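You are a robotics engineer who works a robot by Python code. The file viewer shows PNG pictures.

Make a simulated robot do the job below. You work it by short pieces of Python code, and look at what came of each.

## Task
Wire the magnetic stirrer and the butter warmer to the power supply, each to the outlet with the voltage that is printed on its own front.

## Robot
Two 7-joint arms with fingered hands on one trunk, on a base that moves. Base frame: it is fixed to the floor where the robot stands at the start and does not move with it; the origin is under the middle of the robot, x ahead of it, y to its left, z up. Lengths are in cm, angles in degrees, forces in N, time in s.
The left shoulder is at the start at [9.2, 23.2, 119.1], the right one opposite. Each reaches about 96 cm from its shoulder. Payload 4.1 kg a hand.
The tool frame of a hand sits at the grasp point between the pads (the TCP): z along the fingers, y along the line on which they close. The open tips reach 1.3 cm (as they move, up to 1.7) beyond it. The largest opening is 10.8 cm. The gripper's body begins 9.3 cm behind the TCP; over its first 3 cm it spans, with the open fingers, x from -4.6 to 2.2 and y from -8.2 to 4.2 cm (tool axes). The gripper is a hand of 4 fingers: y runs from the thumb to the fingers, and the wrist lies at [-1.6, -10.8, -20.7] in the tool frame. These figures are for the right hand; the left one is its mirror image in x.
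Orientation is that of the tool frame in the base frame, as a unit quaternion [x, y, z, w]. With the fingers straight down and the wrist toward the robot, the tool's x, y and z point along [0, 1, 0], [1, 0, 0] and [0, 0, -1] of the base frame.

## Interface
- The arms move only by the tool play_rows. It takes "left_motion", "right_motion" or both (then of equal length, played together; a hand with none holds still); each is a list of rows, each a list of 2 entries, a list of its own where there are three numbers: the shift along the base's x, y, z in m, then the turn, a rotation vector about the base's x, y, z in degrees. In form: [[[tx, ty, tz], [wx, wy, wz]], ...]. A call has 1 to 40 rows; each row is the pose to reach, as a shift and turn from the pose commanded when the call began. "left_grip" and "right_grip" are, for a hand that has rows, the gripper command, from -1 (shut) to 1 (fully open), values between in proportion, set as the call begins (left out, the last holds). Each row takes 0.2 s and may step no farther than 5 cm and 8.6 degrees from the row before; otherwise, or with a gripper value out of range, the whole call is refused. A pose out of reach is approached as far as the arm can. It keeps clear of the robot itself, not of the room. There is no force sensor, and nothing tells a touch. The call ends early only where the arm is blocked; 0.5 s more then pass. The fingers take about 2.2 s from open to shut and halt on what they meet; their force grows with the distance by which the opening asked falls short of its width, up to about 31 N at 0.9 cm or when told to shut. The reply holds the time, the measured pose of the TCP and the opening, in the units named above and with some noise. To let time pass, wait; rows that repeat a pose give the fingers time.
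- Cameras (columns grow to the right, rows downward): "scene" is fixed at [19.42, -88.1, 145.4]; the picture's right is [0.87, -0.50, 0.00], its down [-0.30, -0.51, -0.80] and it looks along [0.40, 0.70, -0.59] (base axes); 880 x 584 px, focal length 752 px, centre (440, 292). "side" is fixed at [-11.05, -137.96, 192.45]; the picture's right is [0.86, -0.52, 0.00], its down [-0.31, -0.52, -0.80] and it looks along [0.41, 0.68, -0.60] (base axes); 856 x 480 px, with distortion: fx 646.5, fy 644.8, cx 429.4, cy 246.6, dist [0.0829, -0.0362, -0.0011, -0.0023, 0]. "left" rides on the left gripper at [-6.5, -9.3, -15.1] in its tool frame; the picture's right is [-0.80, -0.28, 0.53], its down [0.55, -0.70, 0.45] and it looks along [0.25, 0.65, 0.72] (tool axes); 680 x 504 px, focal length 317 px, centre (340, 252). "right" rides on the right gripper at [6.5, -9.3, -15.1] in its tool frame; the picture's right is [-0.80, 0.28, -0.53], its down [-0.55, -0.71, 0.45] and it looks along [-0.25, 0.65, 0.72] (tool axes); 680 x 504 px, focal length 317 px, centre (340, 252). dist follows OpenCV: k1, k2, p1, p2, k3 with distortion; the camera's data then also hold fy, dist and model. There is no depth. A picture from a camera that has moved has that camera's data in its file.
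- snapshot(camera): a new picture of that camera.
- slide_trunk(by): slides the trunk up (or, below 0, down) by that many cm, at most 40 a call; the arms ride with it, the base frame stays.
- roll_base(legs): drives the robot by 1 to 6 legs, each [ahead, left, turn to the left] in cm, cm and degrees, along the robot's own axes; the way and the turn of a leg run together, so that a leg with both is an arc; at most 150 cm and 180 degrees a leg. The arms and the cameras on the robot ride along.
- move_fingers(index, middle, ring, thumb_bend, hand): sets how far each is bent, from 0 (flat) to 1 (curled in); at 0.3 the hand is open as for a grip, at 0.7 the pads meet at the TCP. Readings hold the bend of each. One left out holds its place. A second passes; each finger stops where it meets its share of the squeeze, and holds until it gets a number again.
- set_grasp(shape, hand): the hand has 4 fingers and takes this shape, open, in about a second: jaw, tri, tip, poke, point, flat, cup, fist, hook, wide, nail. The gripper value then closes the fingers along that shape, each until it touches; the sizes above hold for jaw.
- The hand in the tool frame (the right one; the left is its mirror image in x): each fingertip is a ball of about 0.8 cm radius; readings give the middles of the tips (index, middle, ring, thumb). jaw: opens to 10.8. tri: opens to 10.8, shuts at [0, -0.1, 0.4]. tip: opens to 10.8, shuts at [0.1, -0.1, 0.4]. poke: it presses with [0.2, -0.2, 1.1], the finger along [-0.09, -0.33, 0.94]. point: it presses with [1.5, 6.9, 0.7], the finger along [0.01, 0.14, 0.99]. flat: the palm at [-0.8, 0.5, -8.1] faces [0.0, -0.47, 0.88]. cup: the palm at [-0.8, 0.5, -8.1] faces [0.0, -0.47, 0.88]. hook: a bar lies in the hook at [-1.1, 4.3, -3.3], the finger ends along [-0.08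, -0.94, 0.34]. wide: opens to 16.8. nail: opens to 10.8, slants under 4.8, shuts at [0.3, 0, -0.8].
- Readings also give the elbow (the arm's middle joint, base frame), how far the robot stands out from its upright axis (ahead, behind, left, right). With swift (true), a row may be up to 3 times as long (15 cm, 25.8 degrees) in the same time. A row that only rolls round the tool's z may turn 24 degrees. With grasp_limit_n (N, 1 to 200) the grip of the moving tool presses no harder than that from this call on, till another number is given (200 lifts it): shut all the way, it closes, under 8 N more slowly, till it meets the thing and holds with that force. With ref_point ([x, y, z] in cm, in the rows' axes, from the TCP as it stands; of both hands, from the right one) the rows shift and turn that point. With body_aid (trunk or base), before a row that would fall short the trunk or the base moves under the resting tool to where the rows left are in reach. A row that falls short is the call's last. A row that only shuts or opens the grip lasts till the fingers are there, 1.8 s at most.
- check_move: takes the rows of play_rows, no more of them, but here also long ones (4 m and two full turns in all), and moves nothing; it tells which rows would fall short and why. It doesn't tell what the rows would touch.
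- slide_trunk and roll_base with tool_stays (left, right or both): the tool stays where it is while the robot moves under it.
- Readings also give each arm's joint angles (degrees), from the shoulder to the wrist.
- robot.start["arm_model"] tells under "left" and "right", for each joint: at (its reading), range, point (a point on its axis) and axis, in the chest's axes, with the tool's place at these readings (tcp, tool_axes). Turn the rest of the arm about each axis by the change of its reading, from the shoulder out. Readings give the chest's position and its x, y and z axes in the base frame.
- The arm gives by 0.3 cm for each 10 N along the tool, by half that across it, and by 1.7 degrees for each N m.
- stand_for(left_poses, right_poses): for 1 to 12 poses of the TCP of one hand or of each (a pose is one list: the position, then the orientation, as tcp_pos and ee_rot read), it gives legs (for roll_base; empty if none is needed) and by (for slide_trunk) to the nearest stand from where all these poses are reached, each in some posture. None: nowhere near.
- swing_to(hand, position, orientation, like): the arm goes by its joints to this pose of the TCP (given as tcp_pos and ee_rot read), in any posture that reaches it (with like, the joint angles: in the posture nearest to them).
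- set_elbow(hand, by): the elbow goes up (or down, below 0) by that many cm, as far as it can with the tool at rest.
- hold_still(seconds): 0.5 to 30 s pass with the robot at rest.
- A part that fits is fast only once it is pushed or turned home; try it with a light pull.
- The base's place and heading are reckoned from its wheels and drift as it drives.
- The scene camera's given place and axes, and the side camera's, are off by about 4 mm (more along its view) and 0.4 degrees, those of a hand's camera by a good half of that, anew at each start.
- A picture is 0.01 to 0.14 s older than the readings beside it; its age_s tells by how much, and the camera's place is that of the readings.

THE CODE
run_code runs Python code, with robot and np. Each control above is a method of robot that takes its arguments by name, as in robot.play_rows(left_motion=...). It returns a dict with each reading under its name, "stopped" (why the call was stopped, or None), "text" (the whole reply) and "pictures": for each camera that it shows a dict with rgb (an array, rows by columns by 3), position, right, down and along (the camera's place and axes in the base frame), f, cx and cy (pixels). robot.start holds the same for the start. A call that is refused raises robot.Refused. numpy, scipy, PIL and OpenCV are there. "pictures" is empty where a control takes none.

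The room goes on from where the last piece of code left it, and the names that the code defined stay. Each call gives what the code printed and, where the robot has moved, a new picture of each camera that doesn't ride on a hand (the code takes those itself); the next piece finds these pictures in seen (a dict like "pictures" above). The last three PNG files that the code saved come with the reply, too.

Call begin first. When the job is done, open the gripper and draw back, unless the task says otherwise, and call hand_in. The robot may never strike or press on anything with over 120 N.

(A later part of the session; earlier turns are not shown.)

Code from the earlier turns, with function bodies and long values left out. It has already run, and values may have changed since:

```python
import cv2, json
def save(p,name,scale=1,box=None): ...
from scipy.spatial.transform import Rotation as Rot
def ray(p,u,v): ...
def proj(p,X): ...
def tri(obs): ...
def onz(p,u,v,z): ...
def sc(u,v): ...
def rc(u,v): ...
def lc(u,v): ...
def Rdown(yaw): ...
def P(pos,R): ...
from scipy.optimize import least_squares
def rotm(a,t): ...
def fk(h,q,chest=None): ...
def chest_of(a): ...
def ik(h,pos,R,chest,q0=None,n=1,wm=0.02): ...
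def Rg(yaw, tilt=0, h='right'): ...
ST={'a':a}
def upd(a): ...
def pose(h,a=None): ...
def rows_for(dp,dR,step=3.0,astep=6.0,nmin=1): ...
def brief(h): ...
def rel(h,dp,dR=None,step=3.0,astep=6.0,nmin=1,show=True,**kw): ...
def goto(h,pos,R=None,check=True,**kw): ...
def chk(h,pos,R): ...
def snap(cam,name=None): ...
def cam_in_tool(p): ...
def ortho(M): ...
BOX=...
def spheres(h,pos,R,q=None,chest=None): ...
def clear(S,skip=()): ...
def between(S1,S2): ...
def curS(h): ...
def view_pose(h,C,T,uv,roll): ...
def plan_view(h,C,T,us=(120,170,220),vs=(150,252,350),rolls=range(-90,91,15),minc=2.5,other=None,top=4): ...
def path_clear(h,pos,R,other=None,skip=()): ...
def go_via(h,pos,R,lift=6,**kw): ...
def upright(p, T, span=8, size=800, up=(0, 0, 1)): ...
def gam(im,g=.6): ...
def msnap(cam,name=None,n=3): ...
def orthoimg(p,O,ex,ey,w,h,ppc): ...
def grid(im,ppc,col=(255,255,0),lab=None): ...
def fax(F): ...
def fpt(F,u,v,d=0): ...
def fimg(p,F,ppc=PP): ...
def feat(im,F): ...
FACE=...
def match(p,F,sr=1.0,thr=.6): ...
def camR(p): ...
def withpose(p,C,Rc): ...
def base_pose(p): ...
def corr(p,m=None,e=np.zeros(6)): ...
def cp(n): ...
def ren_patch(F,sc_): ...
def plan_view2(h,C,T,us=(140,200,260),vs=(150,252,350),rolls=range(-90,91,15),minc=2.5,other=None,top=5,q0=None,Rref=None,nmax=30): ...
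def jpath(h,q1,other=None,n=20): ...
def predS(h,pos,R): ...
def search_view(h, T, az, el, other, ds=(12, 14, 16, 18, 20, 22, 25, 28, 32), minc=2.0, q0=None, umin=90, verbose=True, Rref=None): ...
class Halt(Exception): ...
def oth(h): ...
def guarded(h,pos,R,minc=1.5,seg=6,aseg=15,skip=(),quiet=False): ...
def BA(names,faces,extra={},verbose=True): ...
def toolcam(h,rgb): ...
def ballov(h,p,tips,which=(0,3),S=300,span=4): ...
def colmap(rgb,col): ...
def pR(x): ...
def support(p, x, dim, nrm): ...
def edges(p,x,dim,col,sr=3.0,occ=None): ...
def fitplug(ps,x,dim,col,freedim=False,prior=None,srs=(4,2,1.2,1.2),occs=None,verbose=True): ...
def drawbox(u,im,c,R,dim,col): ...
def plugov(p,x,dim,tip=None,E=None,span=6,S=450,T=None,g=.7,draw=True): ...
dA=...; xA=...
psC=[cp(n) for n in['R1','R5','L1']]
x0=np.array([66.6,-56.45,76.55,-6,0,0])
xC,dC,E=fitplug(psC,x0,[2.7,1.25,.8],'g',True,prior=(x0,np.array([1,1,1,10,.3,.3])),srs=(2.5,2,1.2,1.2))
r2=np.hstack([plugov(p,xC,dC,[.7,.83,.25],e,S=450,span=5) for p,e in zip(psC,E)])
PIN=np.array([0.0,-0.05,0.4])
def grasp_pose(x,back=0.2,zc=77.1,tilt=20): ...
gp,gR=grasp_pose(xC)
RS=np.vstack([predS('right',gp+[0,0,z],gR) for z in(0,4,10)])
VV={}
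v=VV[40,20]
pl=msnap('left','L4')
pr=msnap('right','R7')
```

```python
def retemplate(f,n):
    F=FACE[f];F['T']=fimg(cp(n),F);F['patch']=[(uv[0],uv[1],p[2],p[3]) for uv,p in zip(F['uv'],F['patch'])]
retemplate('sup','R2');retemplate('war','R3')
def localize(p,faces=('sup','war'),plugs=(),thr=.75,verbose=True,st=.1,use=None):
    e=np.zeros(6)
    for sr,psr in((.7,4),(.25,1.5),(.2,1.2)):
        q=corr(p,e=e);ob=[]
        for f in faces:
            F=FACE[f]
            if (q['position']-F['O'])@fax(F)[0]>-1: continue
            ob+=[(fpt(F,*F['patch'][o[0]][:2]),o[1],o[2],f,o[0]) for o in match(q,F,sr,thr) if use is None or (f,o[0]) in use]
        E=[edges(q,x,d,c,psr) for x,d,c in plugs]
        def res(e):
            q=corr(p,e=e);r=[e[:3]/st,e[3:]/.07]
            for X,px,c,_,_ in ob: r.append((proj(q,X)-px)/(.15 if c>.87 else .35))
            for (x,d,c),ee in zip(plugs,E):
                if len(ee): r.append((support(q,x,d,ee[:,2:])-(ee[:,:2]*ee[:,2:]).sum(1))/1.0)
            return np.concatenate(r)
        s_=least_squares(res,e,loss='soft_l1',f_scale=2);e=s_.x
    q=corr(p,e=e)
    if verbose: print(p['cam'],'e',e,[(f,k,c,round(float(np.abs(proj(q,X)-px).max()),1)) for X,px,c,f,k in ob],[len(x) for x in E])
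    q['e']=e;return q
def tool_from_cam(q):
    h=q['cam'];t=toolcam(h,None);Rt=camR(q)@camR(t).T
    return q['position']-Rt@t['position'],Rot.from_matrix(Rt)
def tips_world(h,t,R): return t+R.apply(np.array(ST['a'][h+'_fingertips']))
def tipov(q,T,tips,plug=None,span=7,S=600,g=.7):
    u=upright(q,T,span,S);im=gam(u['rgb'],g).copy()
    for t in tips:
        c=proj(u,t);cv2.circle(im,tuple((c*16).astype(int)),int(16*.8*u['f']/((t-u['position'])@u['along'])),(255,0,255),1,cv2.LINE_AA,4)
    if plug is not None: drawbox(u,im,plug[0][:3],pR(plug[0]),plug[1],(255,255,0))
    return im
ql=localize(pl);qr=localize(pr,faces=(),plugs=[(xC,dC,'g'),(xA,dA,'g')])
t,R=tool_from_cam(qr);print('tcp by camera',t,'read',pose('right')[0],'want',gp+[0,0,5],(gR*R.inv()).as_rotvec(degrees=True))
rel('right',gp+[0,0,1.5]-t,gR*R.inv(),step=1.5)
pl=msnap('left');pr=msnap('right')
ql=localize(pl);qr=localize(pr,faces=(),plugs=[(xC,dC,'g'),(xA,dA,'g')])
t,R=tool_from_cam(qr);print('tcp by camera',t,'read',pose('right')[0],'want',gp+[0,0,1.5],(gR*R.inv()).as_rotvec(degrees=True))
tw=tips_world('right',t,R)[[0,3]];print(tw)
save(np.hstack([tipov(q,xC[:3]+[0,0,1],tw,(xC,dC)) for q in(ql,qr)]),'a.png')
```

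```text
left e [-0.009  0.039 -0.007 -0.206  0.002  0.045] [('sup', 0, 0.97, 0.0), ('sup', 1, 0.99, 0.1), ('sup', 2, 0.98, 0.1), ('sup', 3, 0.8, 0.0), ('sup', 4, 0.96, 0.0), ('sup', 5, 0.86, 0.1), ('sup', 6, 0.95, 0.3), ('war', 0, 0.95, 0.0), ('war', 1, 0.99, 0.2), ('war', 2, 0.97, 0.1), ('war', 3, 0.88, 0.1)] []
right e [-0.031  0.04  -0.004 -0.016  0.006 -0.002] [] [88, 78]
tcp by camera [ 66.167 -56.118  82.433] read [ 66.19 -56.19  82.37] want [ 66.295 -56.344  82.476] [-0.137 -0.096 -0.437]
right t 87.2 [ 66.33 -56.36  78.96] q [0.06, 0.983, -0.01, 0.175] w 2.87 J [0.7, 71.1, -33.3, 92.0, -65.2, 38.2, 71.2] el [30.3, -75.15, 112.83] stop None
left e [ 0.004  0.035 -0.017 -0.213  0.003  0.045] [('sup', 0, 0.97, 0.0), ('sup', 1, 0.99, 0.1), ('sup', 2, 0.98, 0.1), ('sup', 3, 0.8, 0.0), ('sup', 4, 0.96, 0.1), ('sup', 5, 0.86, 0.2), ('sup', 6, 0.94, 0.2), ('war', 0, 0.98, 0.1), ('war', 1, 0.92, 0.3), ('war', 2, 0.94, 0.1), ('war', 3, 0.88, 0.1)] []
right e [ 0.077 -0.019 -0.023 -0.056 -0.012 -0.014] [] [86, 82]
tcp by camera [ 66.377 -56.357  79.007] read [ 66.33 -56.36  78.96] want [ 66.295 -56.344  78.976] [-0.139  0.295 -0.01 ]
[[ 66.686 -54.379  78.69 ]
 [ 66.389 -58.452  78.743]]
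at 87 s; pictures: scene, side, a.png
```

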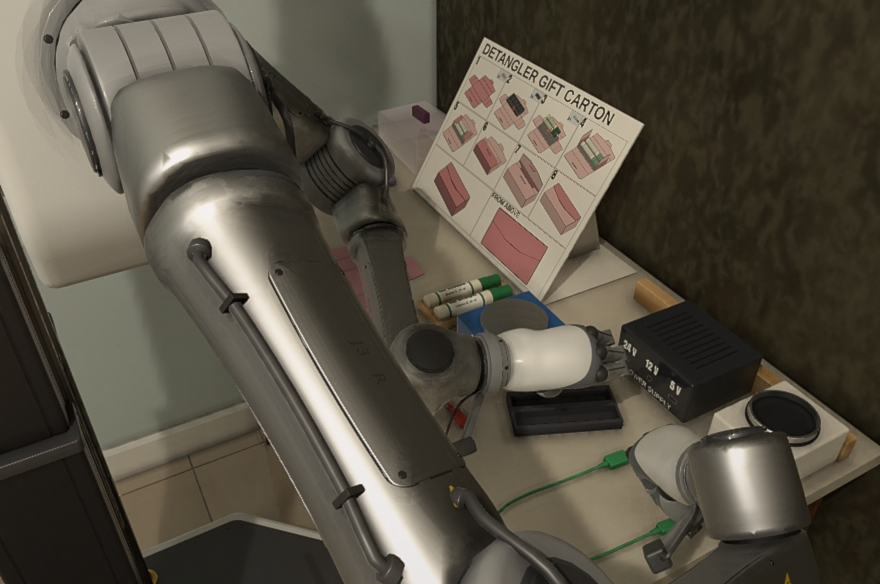

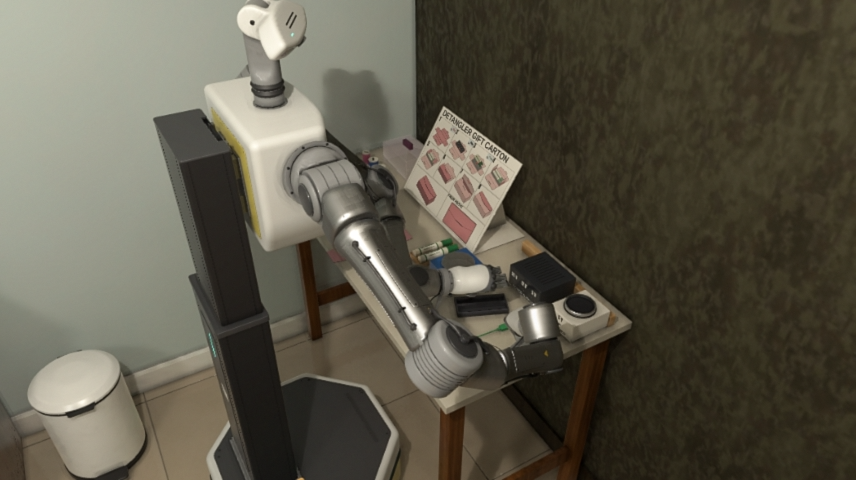

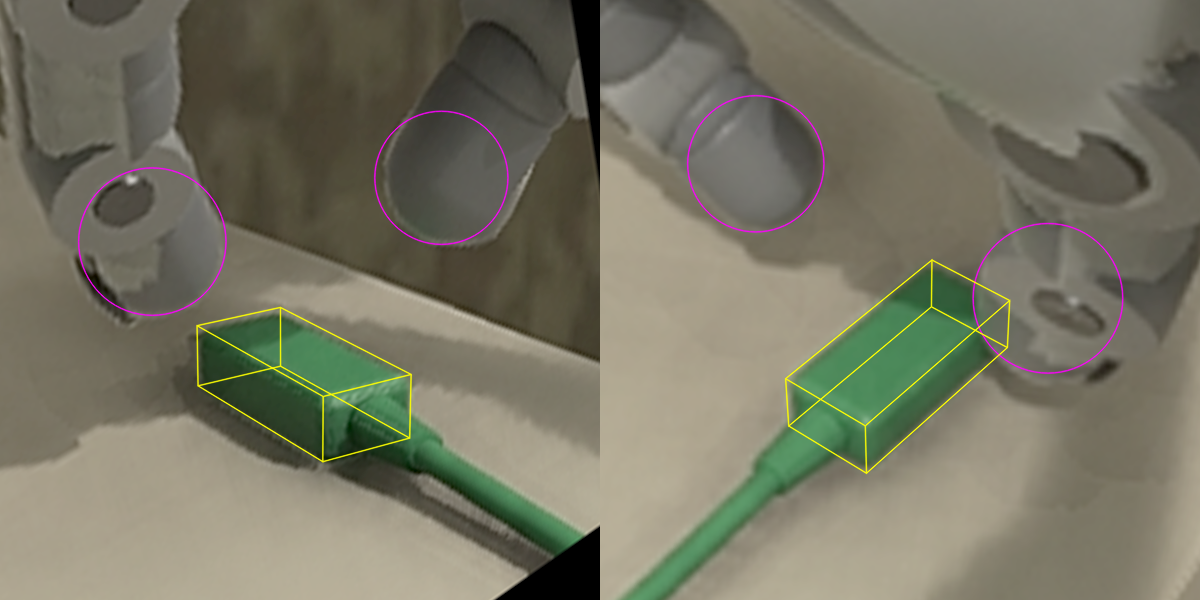

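```python
def look2(T,plug,plugs=(),span=6,faces_r=()):
    global pl,pr,ql,qr,t,R
    pl=msnap('left');pr=msnap('right')
    ql=localize(pl,verbose=False);qr=localize(pr,faces=faces_r,plugs=plugs,verbose=False)
    t,R=tool_from_cam(qr);tw=tips_world('right',t,R)[[0,3]]
    print('tcp cam',t,'read',pose('right')[0],'tips',np.array(ST['a']['right_fingertips'])[[0,3]].tolist(),'world',tw.round(2).tolist(),'w',ST['a']['right_width'])
    return np.hstack([tipov(q,T,tw,plug,span,500) for q in(ql,qr)])
rel('right',[-0.08,0.1,-1.35],step=.5)
i1=look2(xC[:3]+[0,0,.5],(xC,dC),[(xA,dA,'g')])
rel('right',[0,0,-.25],step=.5)
i2=look2(xC[:3]+[0,0,.5],(xC,dC),[(xA,dA,'g')])
save(np.vstack([i1,i2]),'a.png')
```

```text
right t 88.2 [ 66.2  -56.28  77.47] q [0.06, 0.983, -0.011, 0.176] w 2.87 J [0.6, 69.6, -33.8, 90.6, -65.4, 37.9, 69.9] el [30.03, -74.74, 111.31] stop None
tcp cam [ 66.263 -56.289  77.647] read [ 66.2  -56.28  77.47] tips [[0.04, 2.0, 0.33], [-0.15, -2.08, 0.33]] world [[66.58, -54.31, 77.33], [66.27, -58.38, 77.38]] w 2.87
right t 88.9 [ 66.3  -56.26  77.32] q [0.06, 0.983, -0.011, 0.176] w 2.87 J [0.7, 69.3, -33.9, 90.3, -65.5, 38.0, 69.7] el [30.23, -74.84, 111.25] stop None
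tcp cam [ 66.304 -56.266  77.462] read [ 66.3  -56.26  77.32] tips [[0.04, 2.0, 0.33], [-0.15, -2.08, 0.33]] world [[66.61, -54.29, 77.14], [66.31, -58.36, 77.2]] w 2.87
at 89 s; pictures: scene, side, a.png
```

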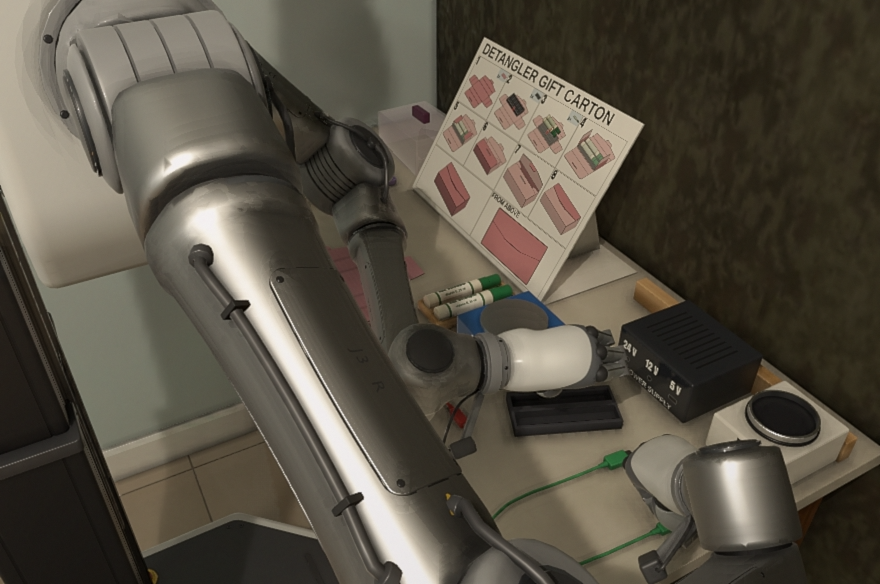

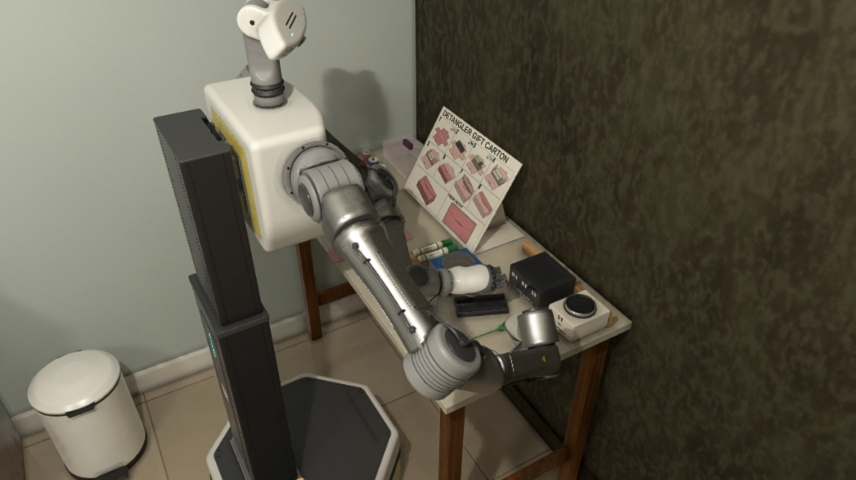

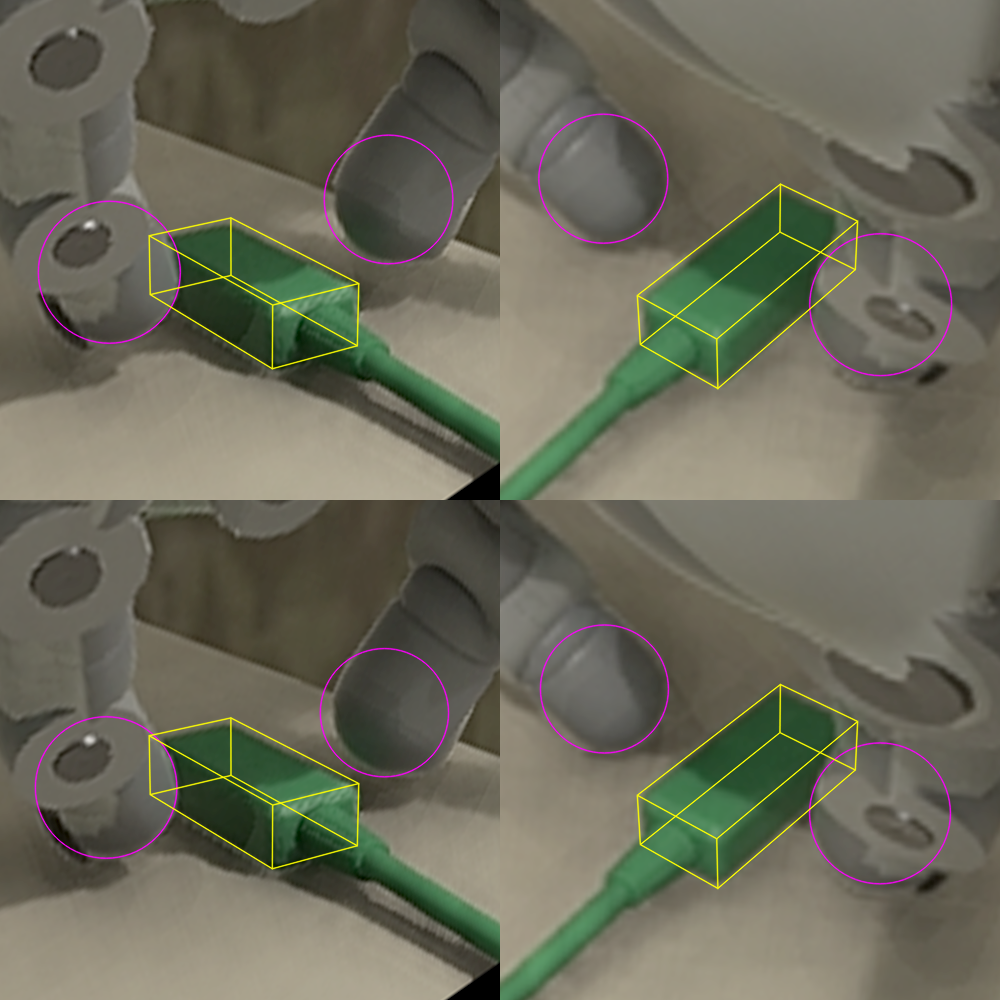

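```python
def track(q0,q1,X,size=1.0,ppc=80,sr=.5):
    # image shift of the patch about X between two pictures, in cm (right, down) at X's distance
    span=size+2*sr;S=int(span*ppc);a=upright(q0,X,span,S)['rgb'].astype(np.float32).mean(2);b=upright(q1,X,span,S)['rgb'].astype(np.float32).mean(2)
    s_=int(sr*ppc);c=cv2.matchTemplate(b,a[s_:-s_,s_:-s_],cv2.TM_CCOEFF_NORMED);j,i=np.unravel_index(c.argmax(),c.shape)
    return round((i-s_)/ppc,3),round((j-s_)/ppc,3),round(float(c.max()),2)
q0=ql;tw=tips_world('right',t,R)[[0,3]]
rel('right',[0,0,-.2],step=.5)
i1=look2(xC[:3]+[0,0,.5],(xC,dC),[(xA,dA,'g')])
print('index hub',track(q0,ql,tw[0]+[-1,.6,1]),'thumb',track(q0,ql,tw[1]+[-.3,-.4,.9],1.6),'palm',track(q0,ql,tw[0]+[-2.2,2,3.5],1.6))
save(i1,'a.png')
```

```text
right t 89.5 [ 66.12 -56.29  77.23] q [0.06, 0.983, -0.01, 0.176] w 2.87 J [0.6, 69.2, -33.9, 90.3, -65.4, 37.9, 69.6] el [30.25, -74.63, 111.27] stop None
tcp cam [ 66.247 -56.266  77.39 ] read [ 66.12 -56.29  77.23] tips [[0.04, 2.0, 0.33], [-0.15, -2.08, 0.33]] world [[66.56, -54.29, 77.07], [66.26, -58.36, 77.12]] w 2.87
index hub (np.float64(0.0), np.float64(0.075), 0.96) thumb (np.float64(0.0), np.float64(0.1), 0.98) palm (np.float64(-0.012), np.float64(0.088), 0.94)
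at 89 s; pictures: scene, side, a.png
```

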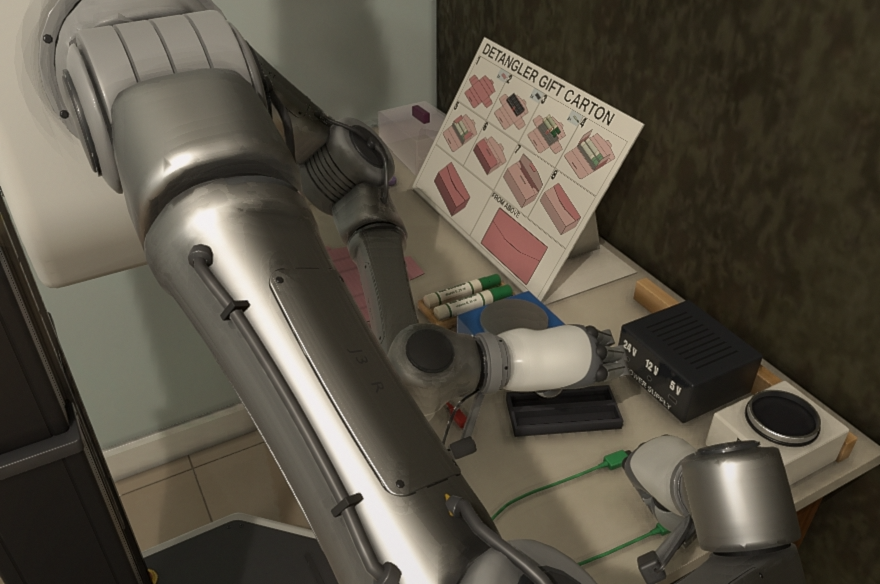

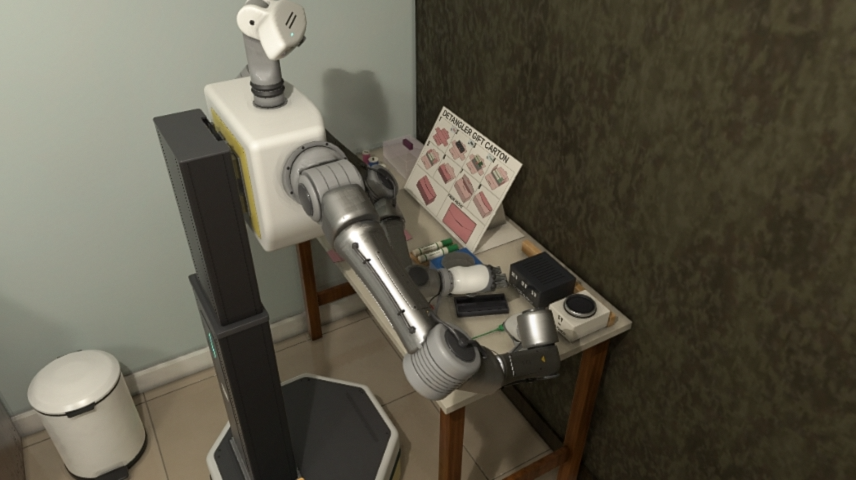

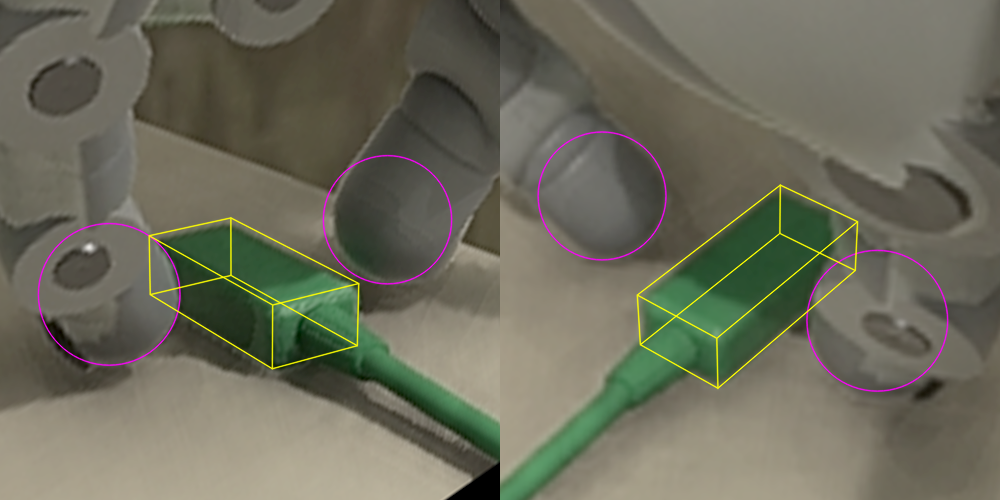

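```python
a=rel('right',[0,0,0],nmin=2,grip=-1,grasp_limit_n=10)
upd(robot.hold_still(seconds=1.5))
i1=look2(xC[:3]+[0,0,.5],(xC,dC),[(xA,dA,'g')])
save(i1,'a.png');print(a['text'])
```

```text
right t 91.4 [ 66.25 -56.32  77.38] q [0.06, 0.983, -0.01, 0.176] w 1.01 J [0.6, 69.3, -33.9, 90.2, -65.4, 38.0, 69.5] el [30.1, -74.69, 111.2] stop None
tcp cam [ 66.237 -56.309  77.506] read [ 66.25 -56.32  77.38] tips [[0.16, 1.16, 0.46], [0.01, -1.22, 0.34]] world [[66.38, -55.16, 77.02], [66.2, -57.53, 77.18]] w 0.94
time_s: 91.4
left_tcp_pos: [68.8, -40.94, 85.23]
left_ee_rot: [0.791, 0.411, 0.439, 0.112]
left_width: 2.16
left_shape: tip
left_bend: [0.62, 0.93, 0.95, 0.62]
left_fingertips: [[0.0, 1.86, 0.39], [0.86, -0.34, -5.12], [2.64, -0.83, -5.98], [0.08, -1.85, 0.26]]
left_joint angles: [48.1, -9.3, -103.2, 73.1, -33.6, -89.5, 72.6]
left_elbow: [52.59, -4.04, 99.8]
right_tcp_pos: [66.25, -56.32, 77.38]
right_ee_rot: [0.06, 0.983, -0.01, 0.176]
right_width: 1.01
right_shape: tip
right_bend: [0.67, 0.97, 0.99, 0.66]
right_fingertips: [[0.09, 1.04, 0.48], [-0.85, -0.4, -5.69], [-2.75, -0.71, -6.54], [0.01, -1.22, 0.34]]
right_joint angles: [0.6, 69.3, -33.9, 90.2, -65.4, 38.0, 69.5]
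right_elbow: [30.1, -74.69, 111.2]
right joints allow a turn about the tool's z of: [140.0, -140.0]
trunk travel left (down, up): [-77.2, 16.8]
robot x, y, heading: [20.0, -15.35, -0.1]
stands out: [51.1, 28.9, 31.6, 66.5]
chest position: [20.49, -15.77, 126.42]
chest axes: [[1.0, -0.001, -0.0022], [0.001, 1.0, 0.0025], [0.0022, -0.0025, 1.0]]
at 93 s; pictures: scene, side, a.png
```

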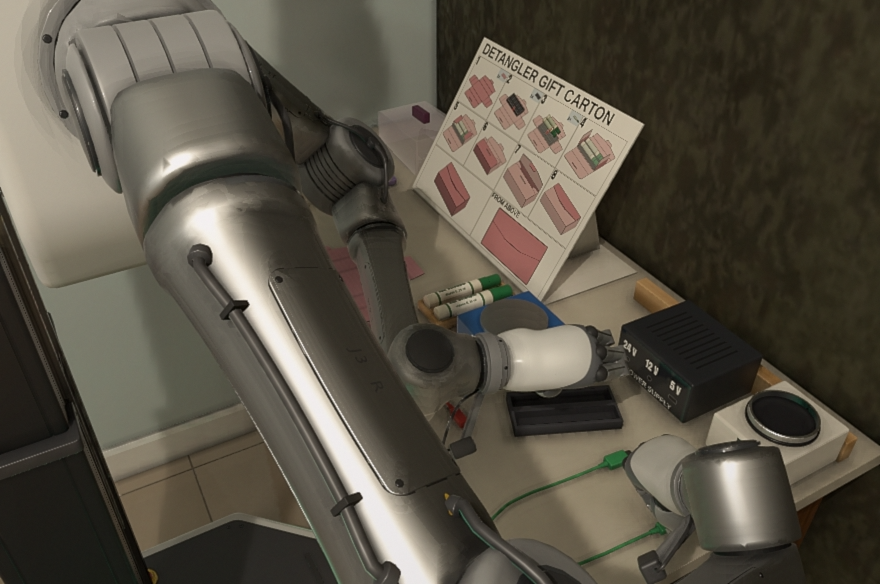

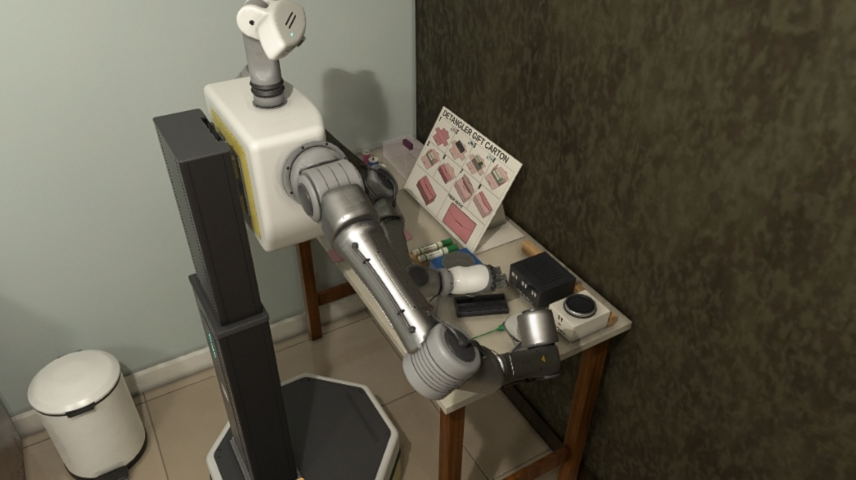

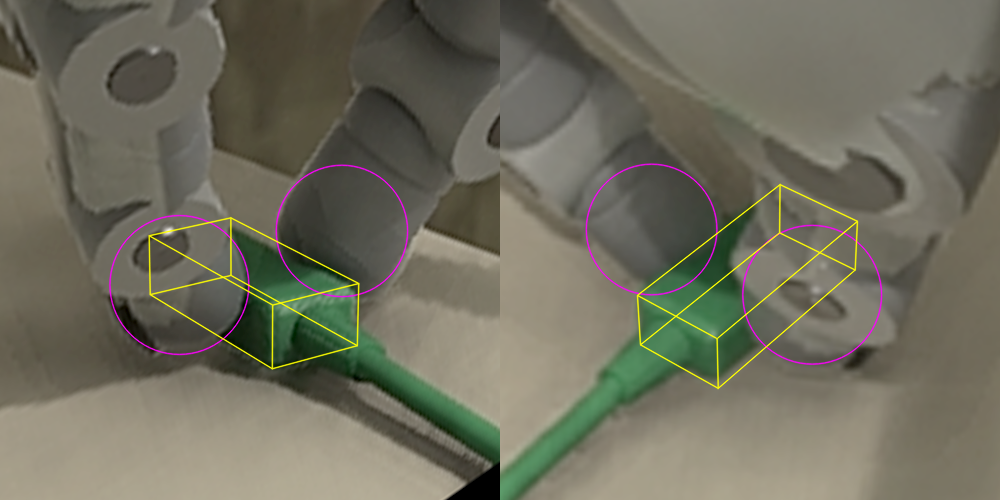

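```python
rel('right',[0,0,2.5],step=.5)
x1=xC.copy();x1[2]+=2.35
i1=look2(x1[:3]+[0,0,.5],(x1,dC),[(xA,dA,'g')])
save(i1,'a.png');save(np.hstack([pl['rgb'],pr['rgb']]),'b.png')
```

```text
right t 94.4 [ 66.04 -56.22  79.8 ] q [0.06, 0.983, -0.011, 0.176] w 0.01 J [0.5, 72.3, -33.3, 93.6, -65.2, 37.7, 72.4] el [29.83, -75.68, 113.13] stop None
tcp cam [ 66.13  -56.298  79.863] read [ 66.04 -56.22  79.8 ] tips [[0.1, 0.61, 0.5], [0.11, -0.69, 0.39]] world [[66.28, -55.7, 79.36], [66.08, -56.99, 79.46]] w 0.01
at 95 s; pictures: scene, side, a.png, b.png
```

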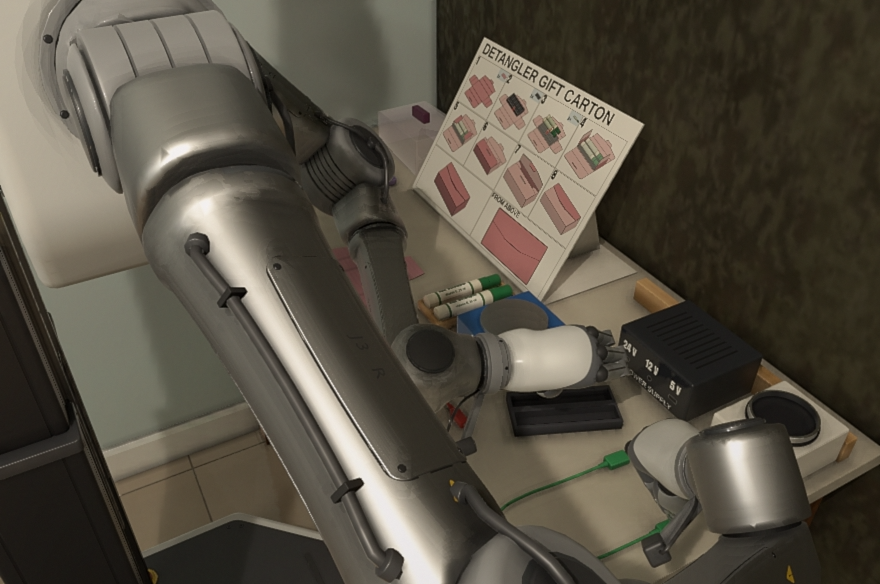

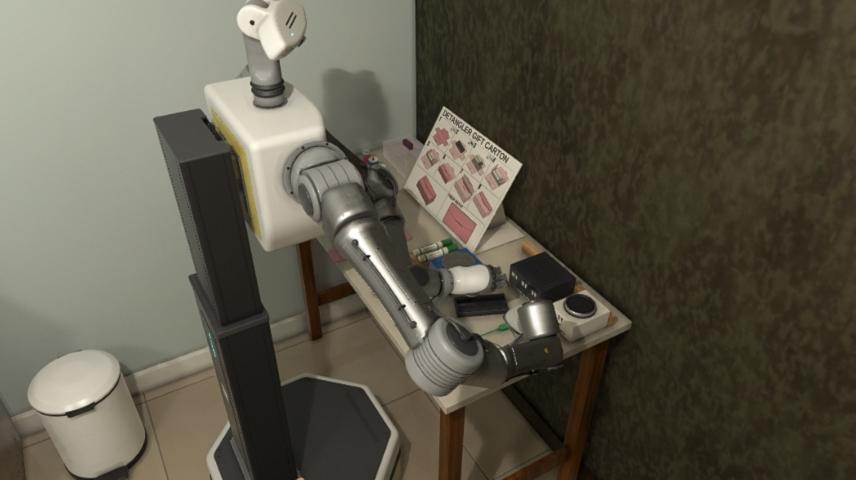

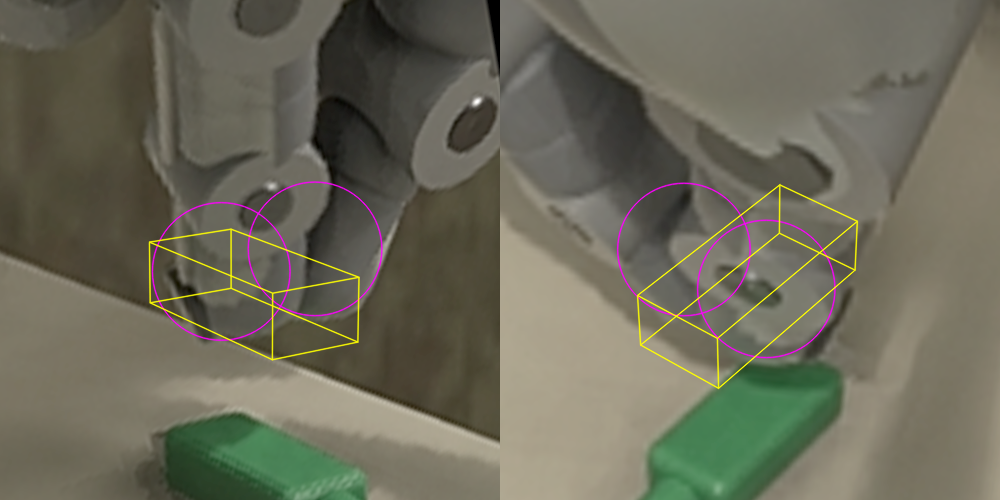

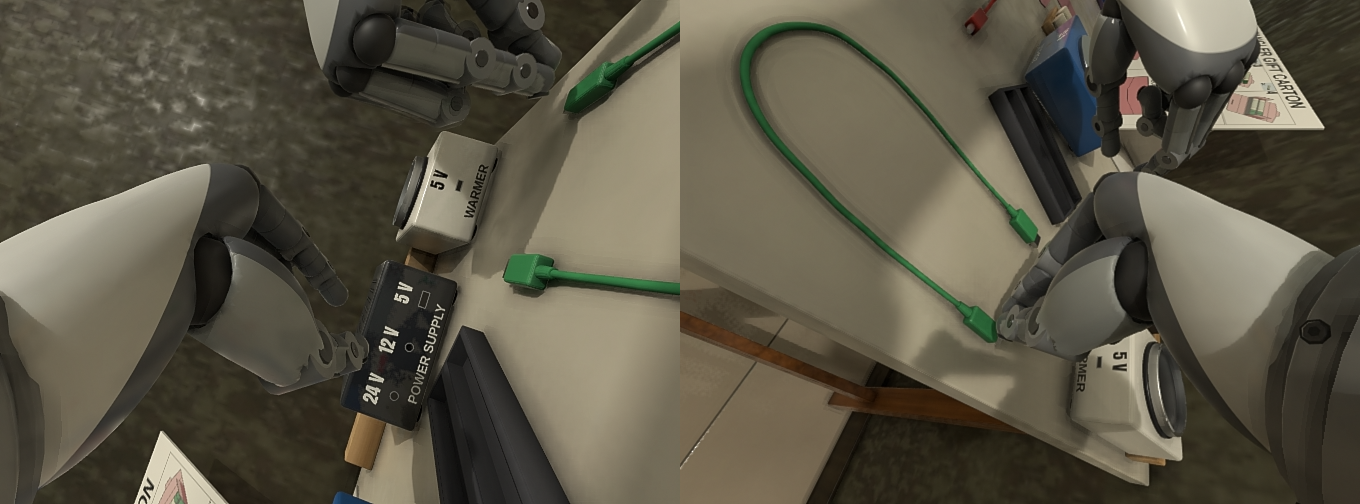

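```python
rel('right',[0,0,2],show=False)
upd(robot.set_grasp(shape='nail',hand='right'))
rel('right',[0,0,0],nmin=2,grip=-0.55,show=False);a=upd(robot.hold_still(seconds=1.5));print(a['right_fingertips'],a['right_width'])
pl=msnap('left');pr=msnap('right')
ql=localize(pl);qr=localize(pr,faces=('war',),plugs=[(xA,dA,'g')],use=[('war',1)])
xC2,_,E=fitplug([ql,qr],xC,dC,'g',prior=(xC,np.array([1,1,.02,10,.3,.3])),srs=(3,2,1.2))
t,R=tool_from_cam(qr);tw=tips_world('right',t,R)[[0,3]]
save(np.hstack([tipov(q,xC2[:3]+[0,0,3],tw,(xC2,dC),10) for q in(ql,qr)]),'a.png')
```

```text
[[0.19, 1.97, -0.79], [-0.98, -0.4, -5.08], [-2.66, -0.69, -6.0], [-0.04, -1.97, -0.9]] 2.35
left e [ 0.001  0.035 -0.016 -0.215  0.005  0.043] [('sup', 0, 0.97, 0.1), ('sup', 1, 0.99, 0.1), ('sup', 2, 0.98, 0.1), ('sup', 3, 0.8, 0.0), ('sup', 4, 0.96, 0.0), ('sup', 5, 0.87, 0.2), ('sup', 6, 0.95, 0.2), ('war', 0, 0.91, 0.1), ('war', 1, 0.99, 0.2), ('war', 2, 0.97, 0.1), ('war', 3, 0.88, 0.1)] []
right e [ 0.046 -0.065  0.011 -0.007 -0.009 -0.014] [] [77]
x [ 66.467 -56.491  76.534  -6.324  -0.409   0.106] dim [2.73  1.209 0.787] n [88, 91] rms 0.17 sd [0.01 0.01 0.01 0.31 0.31 0.64]
at 101 s; pictures: scene, side, a.png
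```

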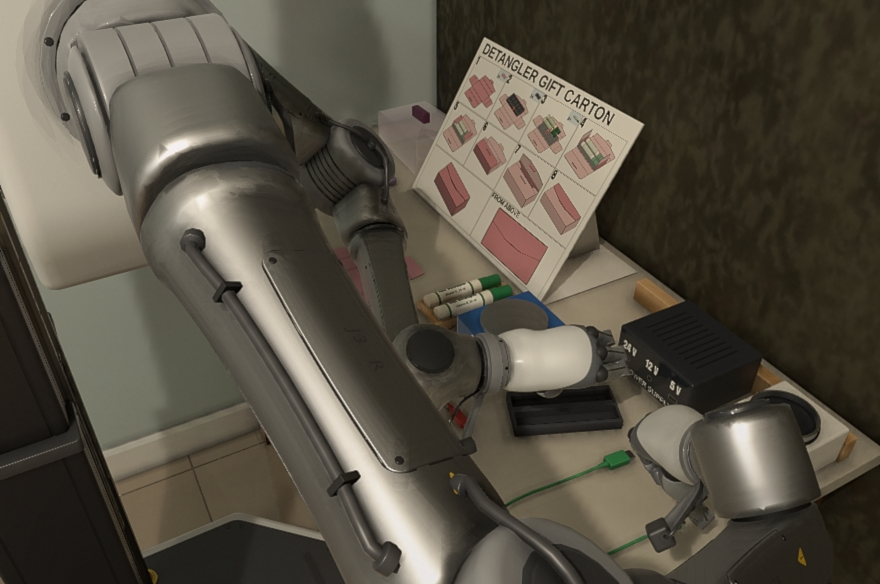

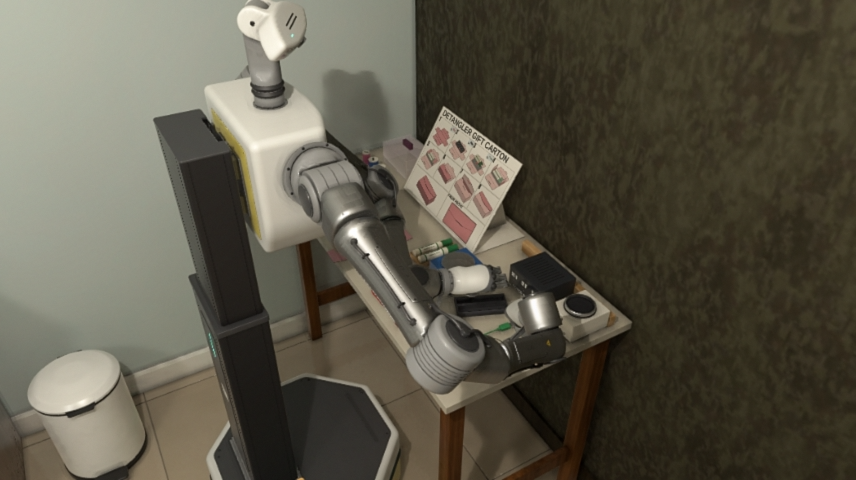

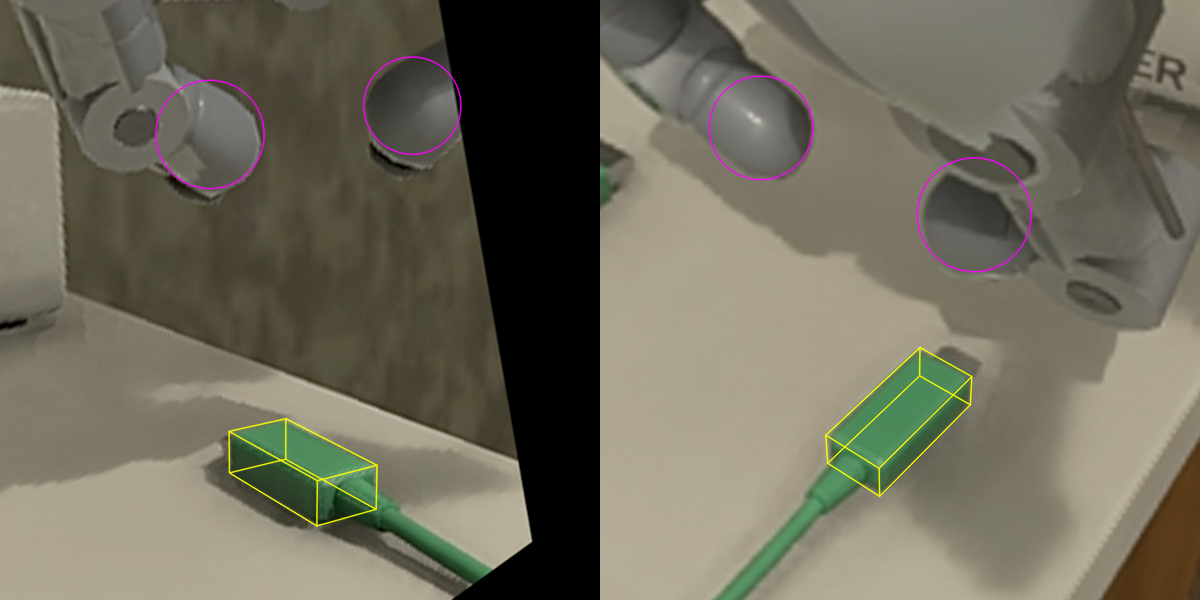

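```python
xC=xC2.copy();xC[2]=76.55
PIN=np.array([0.15,0,-0.83])
gp,gR=grasp_pose(xC,back=.2,zc=77.15,tilt=20)
rel('right',gp+[0,0,.4]-t,gR*R.inv(),step=1.0)
i1=look2(xC[:3]+[0,0,.5],(xC,dC),[(xA,dA,'g')],span=7)
tw=tips_world('right',t,R)[[0,3]]
for k in range(3):
    q0=ql
    rel('right',[0,0,-.2],step=.5,show=False)
    i2=look2(xC[:3]+[0,0,.5],(xC,dC),[(xA,dA,'g')],span=7)
    tr=track(q0,ql,tw[0]+[-.8,1.2,.5]),track(q0,ql,tw[1]+[-.3,-.4,.4],1.6);print(tr)
    if tr[0][1]<.13: break
save(np.vstack([i1,i2]),'a.png')
```

```text
right t 102.7 [ 66.69 -56.63  76.76] q [0.059, 0.983, -0.013, 0.172] w 2.35 J [1.6, 68.5, -34.1, 88.8, -66.1, 38.9, 69.8] el [30.34, -74.26, 110.56] stop None
tcp cam [ 66.674 -56.549  76.808] read [ 66.69 -56.63  76.76] tips [[0.19, 1.97, -0.79], [-0.04, -1.97, -0.9]] world [[66.46, -54.54, 77.48], [66.17, -58.47, 77.67]] w 2.35
tcp cam [ 66.833 -56.455  76.63 ] read [ 66.9  -56.56  76.55] tips [[0.19, 1.97, -0.79], [-0.04, -1.97, -0.9]] world [[66.62, -54.44, 77.3], [66.34, -58.38, 77.5]] w 2.35
((np.float64(-0.05), np.float64(0.125), 0.91), (np.float64(-0.062), np.float64(0.138), 1.0))
at 103 s; pictures: scene, side, a.png
```

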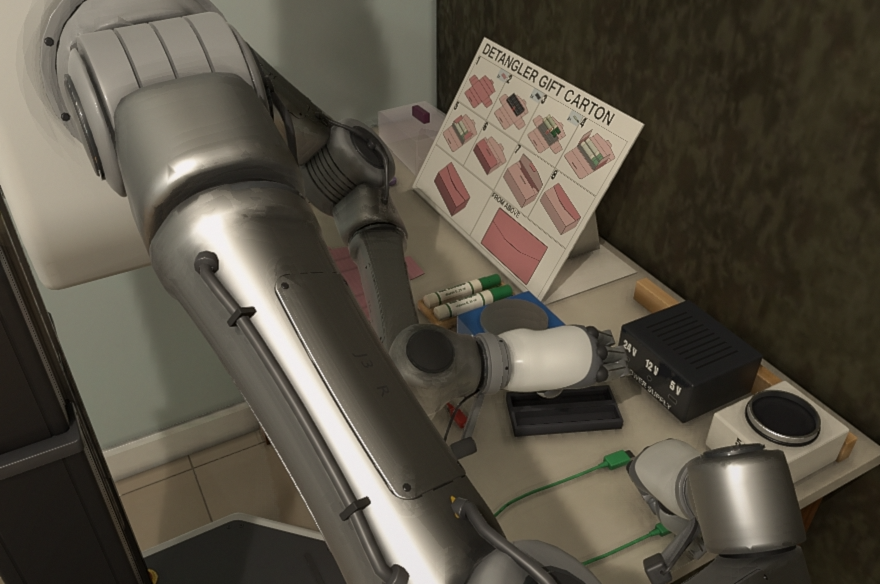

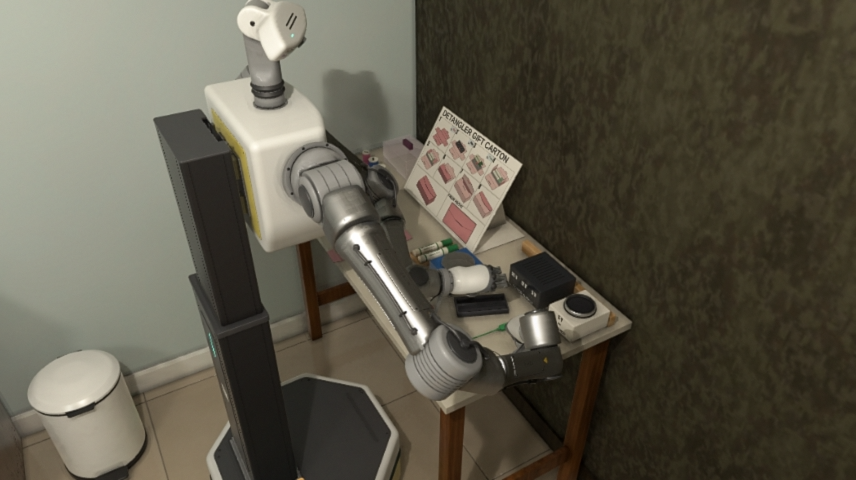

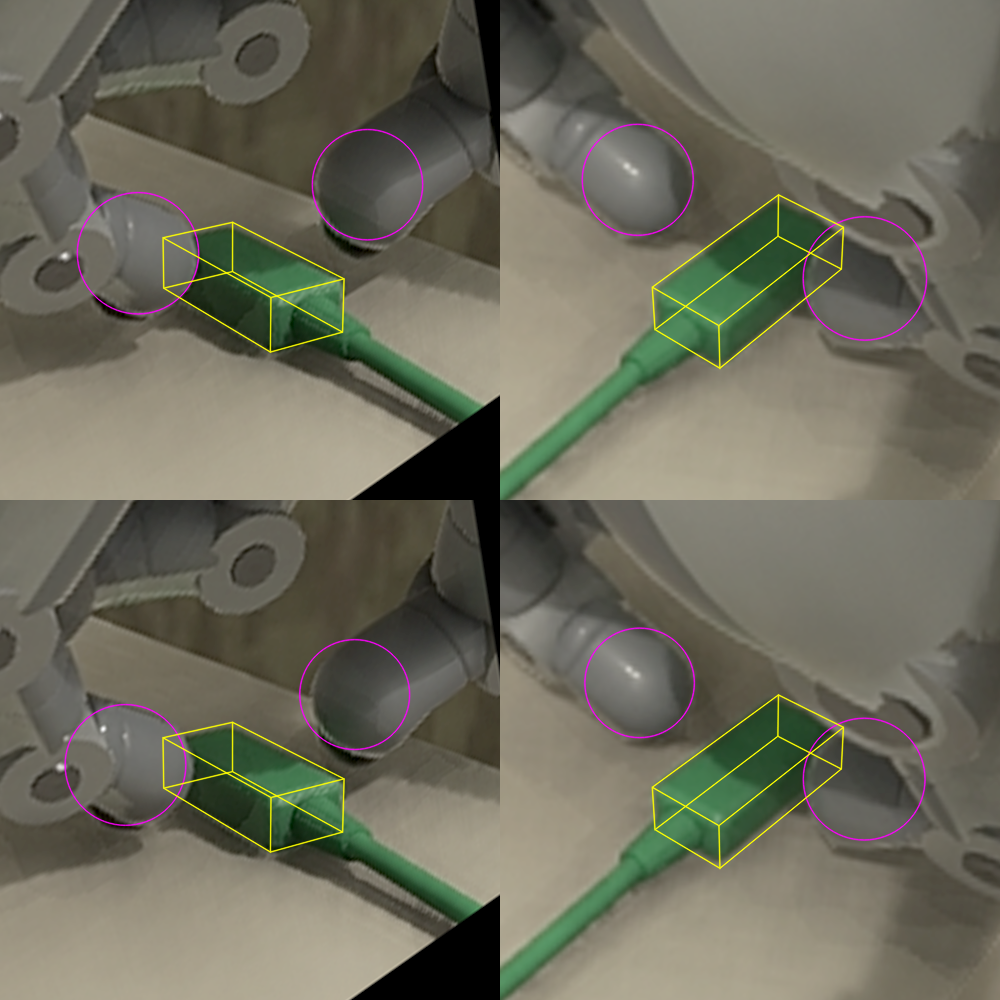

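```python
for k in range(2):
    q0=ql
    rel('right',[0,0,-.2],step=.5,show=False)
    i2=look2(xC[:3]+[0,0,.5],(xC,dC),[(xA,dA,'g')],span=7)
    tr=track(q0,ql,tw[0]+[-.8,1.2,.3]),track(q0,ql,tw[1]+[-.3,-.4,.2],1.6);print(tr)
    if tr[0][1]<.08: break
save(i2,'a.png')
```

```text
tcp cam [ 66.755 -56.387  76.376] read [ 66.69 -56.41  76.39] tips [[0.19, 1.97, -0.79], [-0.04, -1.97, -0.9]] world [[66.54, -54.38, 77.05], [66.25, -58.31, 77.24]] w 2.35
((np.float64(-0.05), np.float64(0.25), 0.92), (np.float64(-0.025), np.float64(0.25), 0.99))
tcp cam [ 66.723 -56.477  76.373] read [ 66.69 -56.53  76.23] tips [[0.31, 1.85, -0.85], [-0.04, -1.97, -0.9]] world [[66.36, -54.57, 77.06], [66.22, -58.4, 77.24]] w 2.39
((np.float64(0.012), np.float64(0.038), 0.95), (np.float64(0.012), np.float64(0.062), 1.0))
at 104 s; pictures: scene, side, a.png
```

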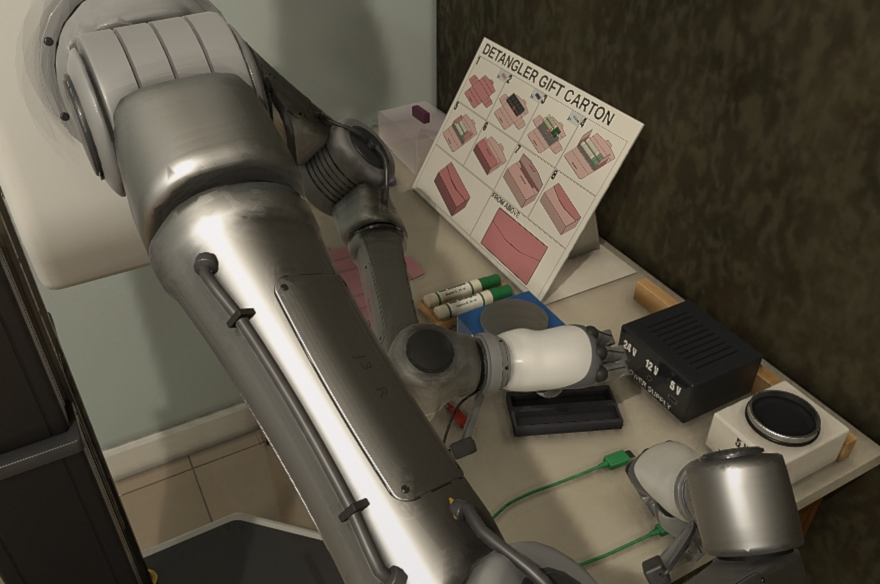

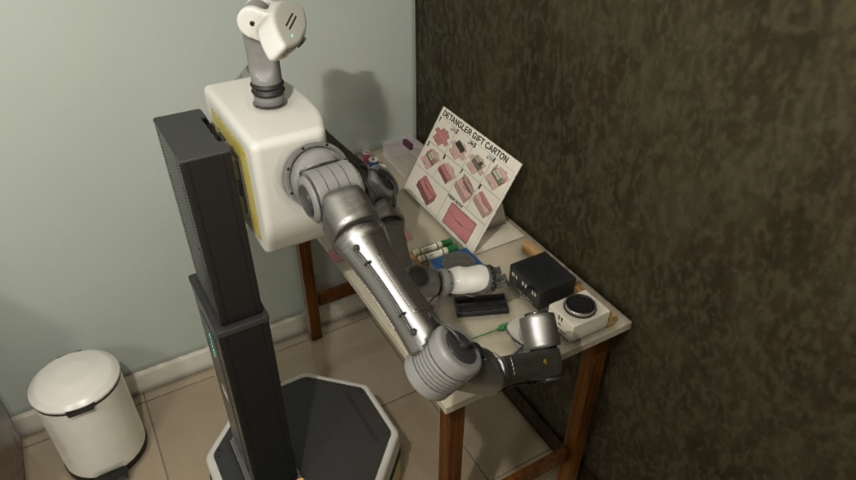

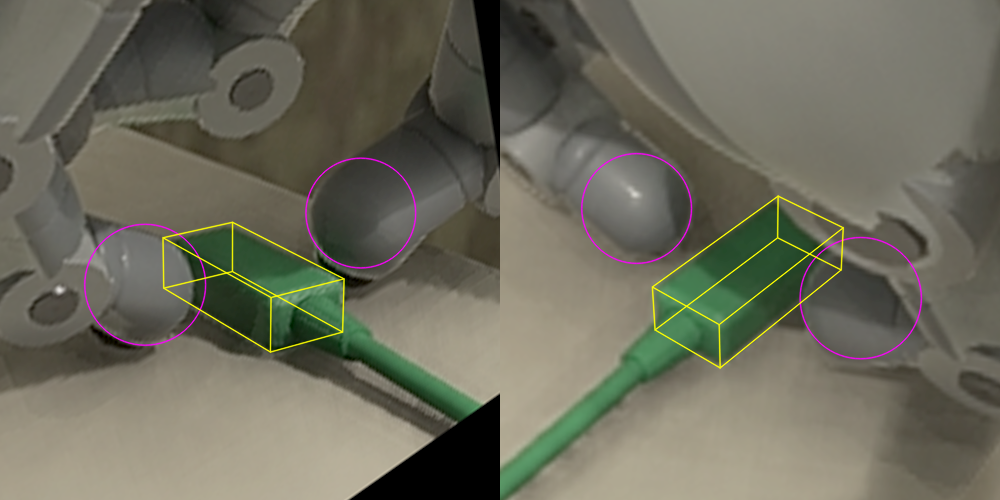

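```python
a=rel('right',[0,0,0],nmin=1,grip=-1,grasp_limit_n=5)
i1=look2(xC[:3]+[0,0,.5],(xC,dC),[(xA,dA,'g')],span=7)
save(i1,'a.png')
```

```text
right t 105.0 [ 66.75 -56.48  76.22] q [0.059, 0.983, -0.011, 0.172] w 0.97 J [1.7, 67.8, -34.2, 88.1, -66.0, 38.9, 69.2] el [30.41, -74.43, 110.29] stop None
tcp cam [ 66.748 -56.399  76.414] read [ 66.75 -56.48  76.22] tips [[0.22, 1.52, -0.63], [0.12, -1.2, -0.82]] world [[66.51, -54.84, 76.93], [66.22, -57.54, 77.15]] w 0.97
at 105 s; pictures: scene, side, a.png
```

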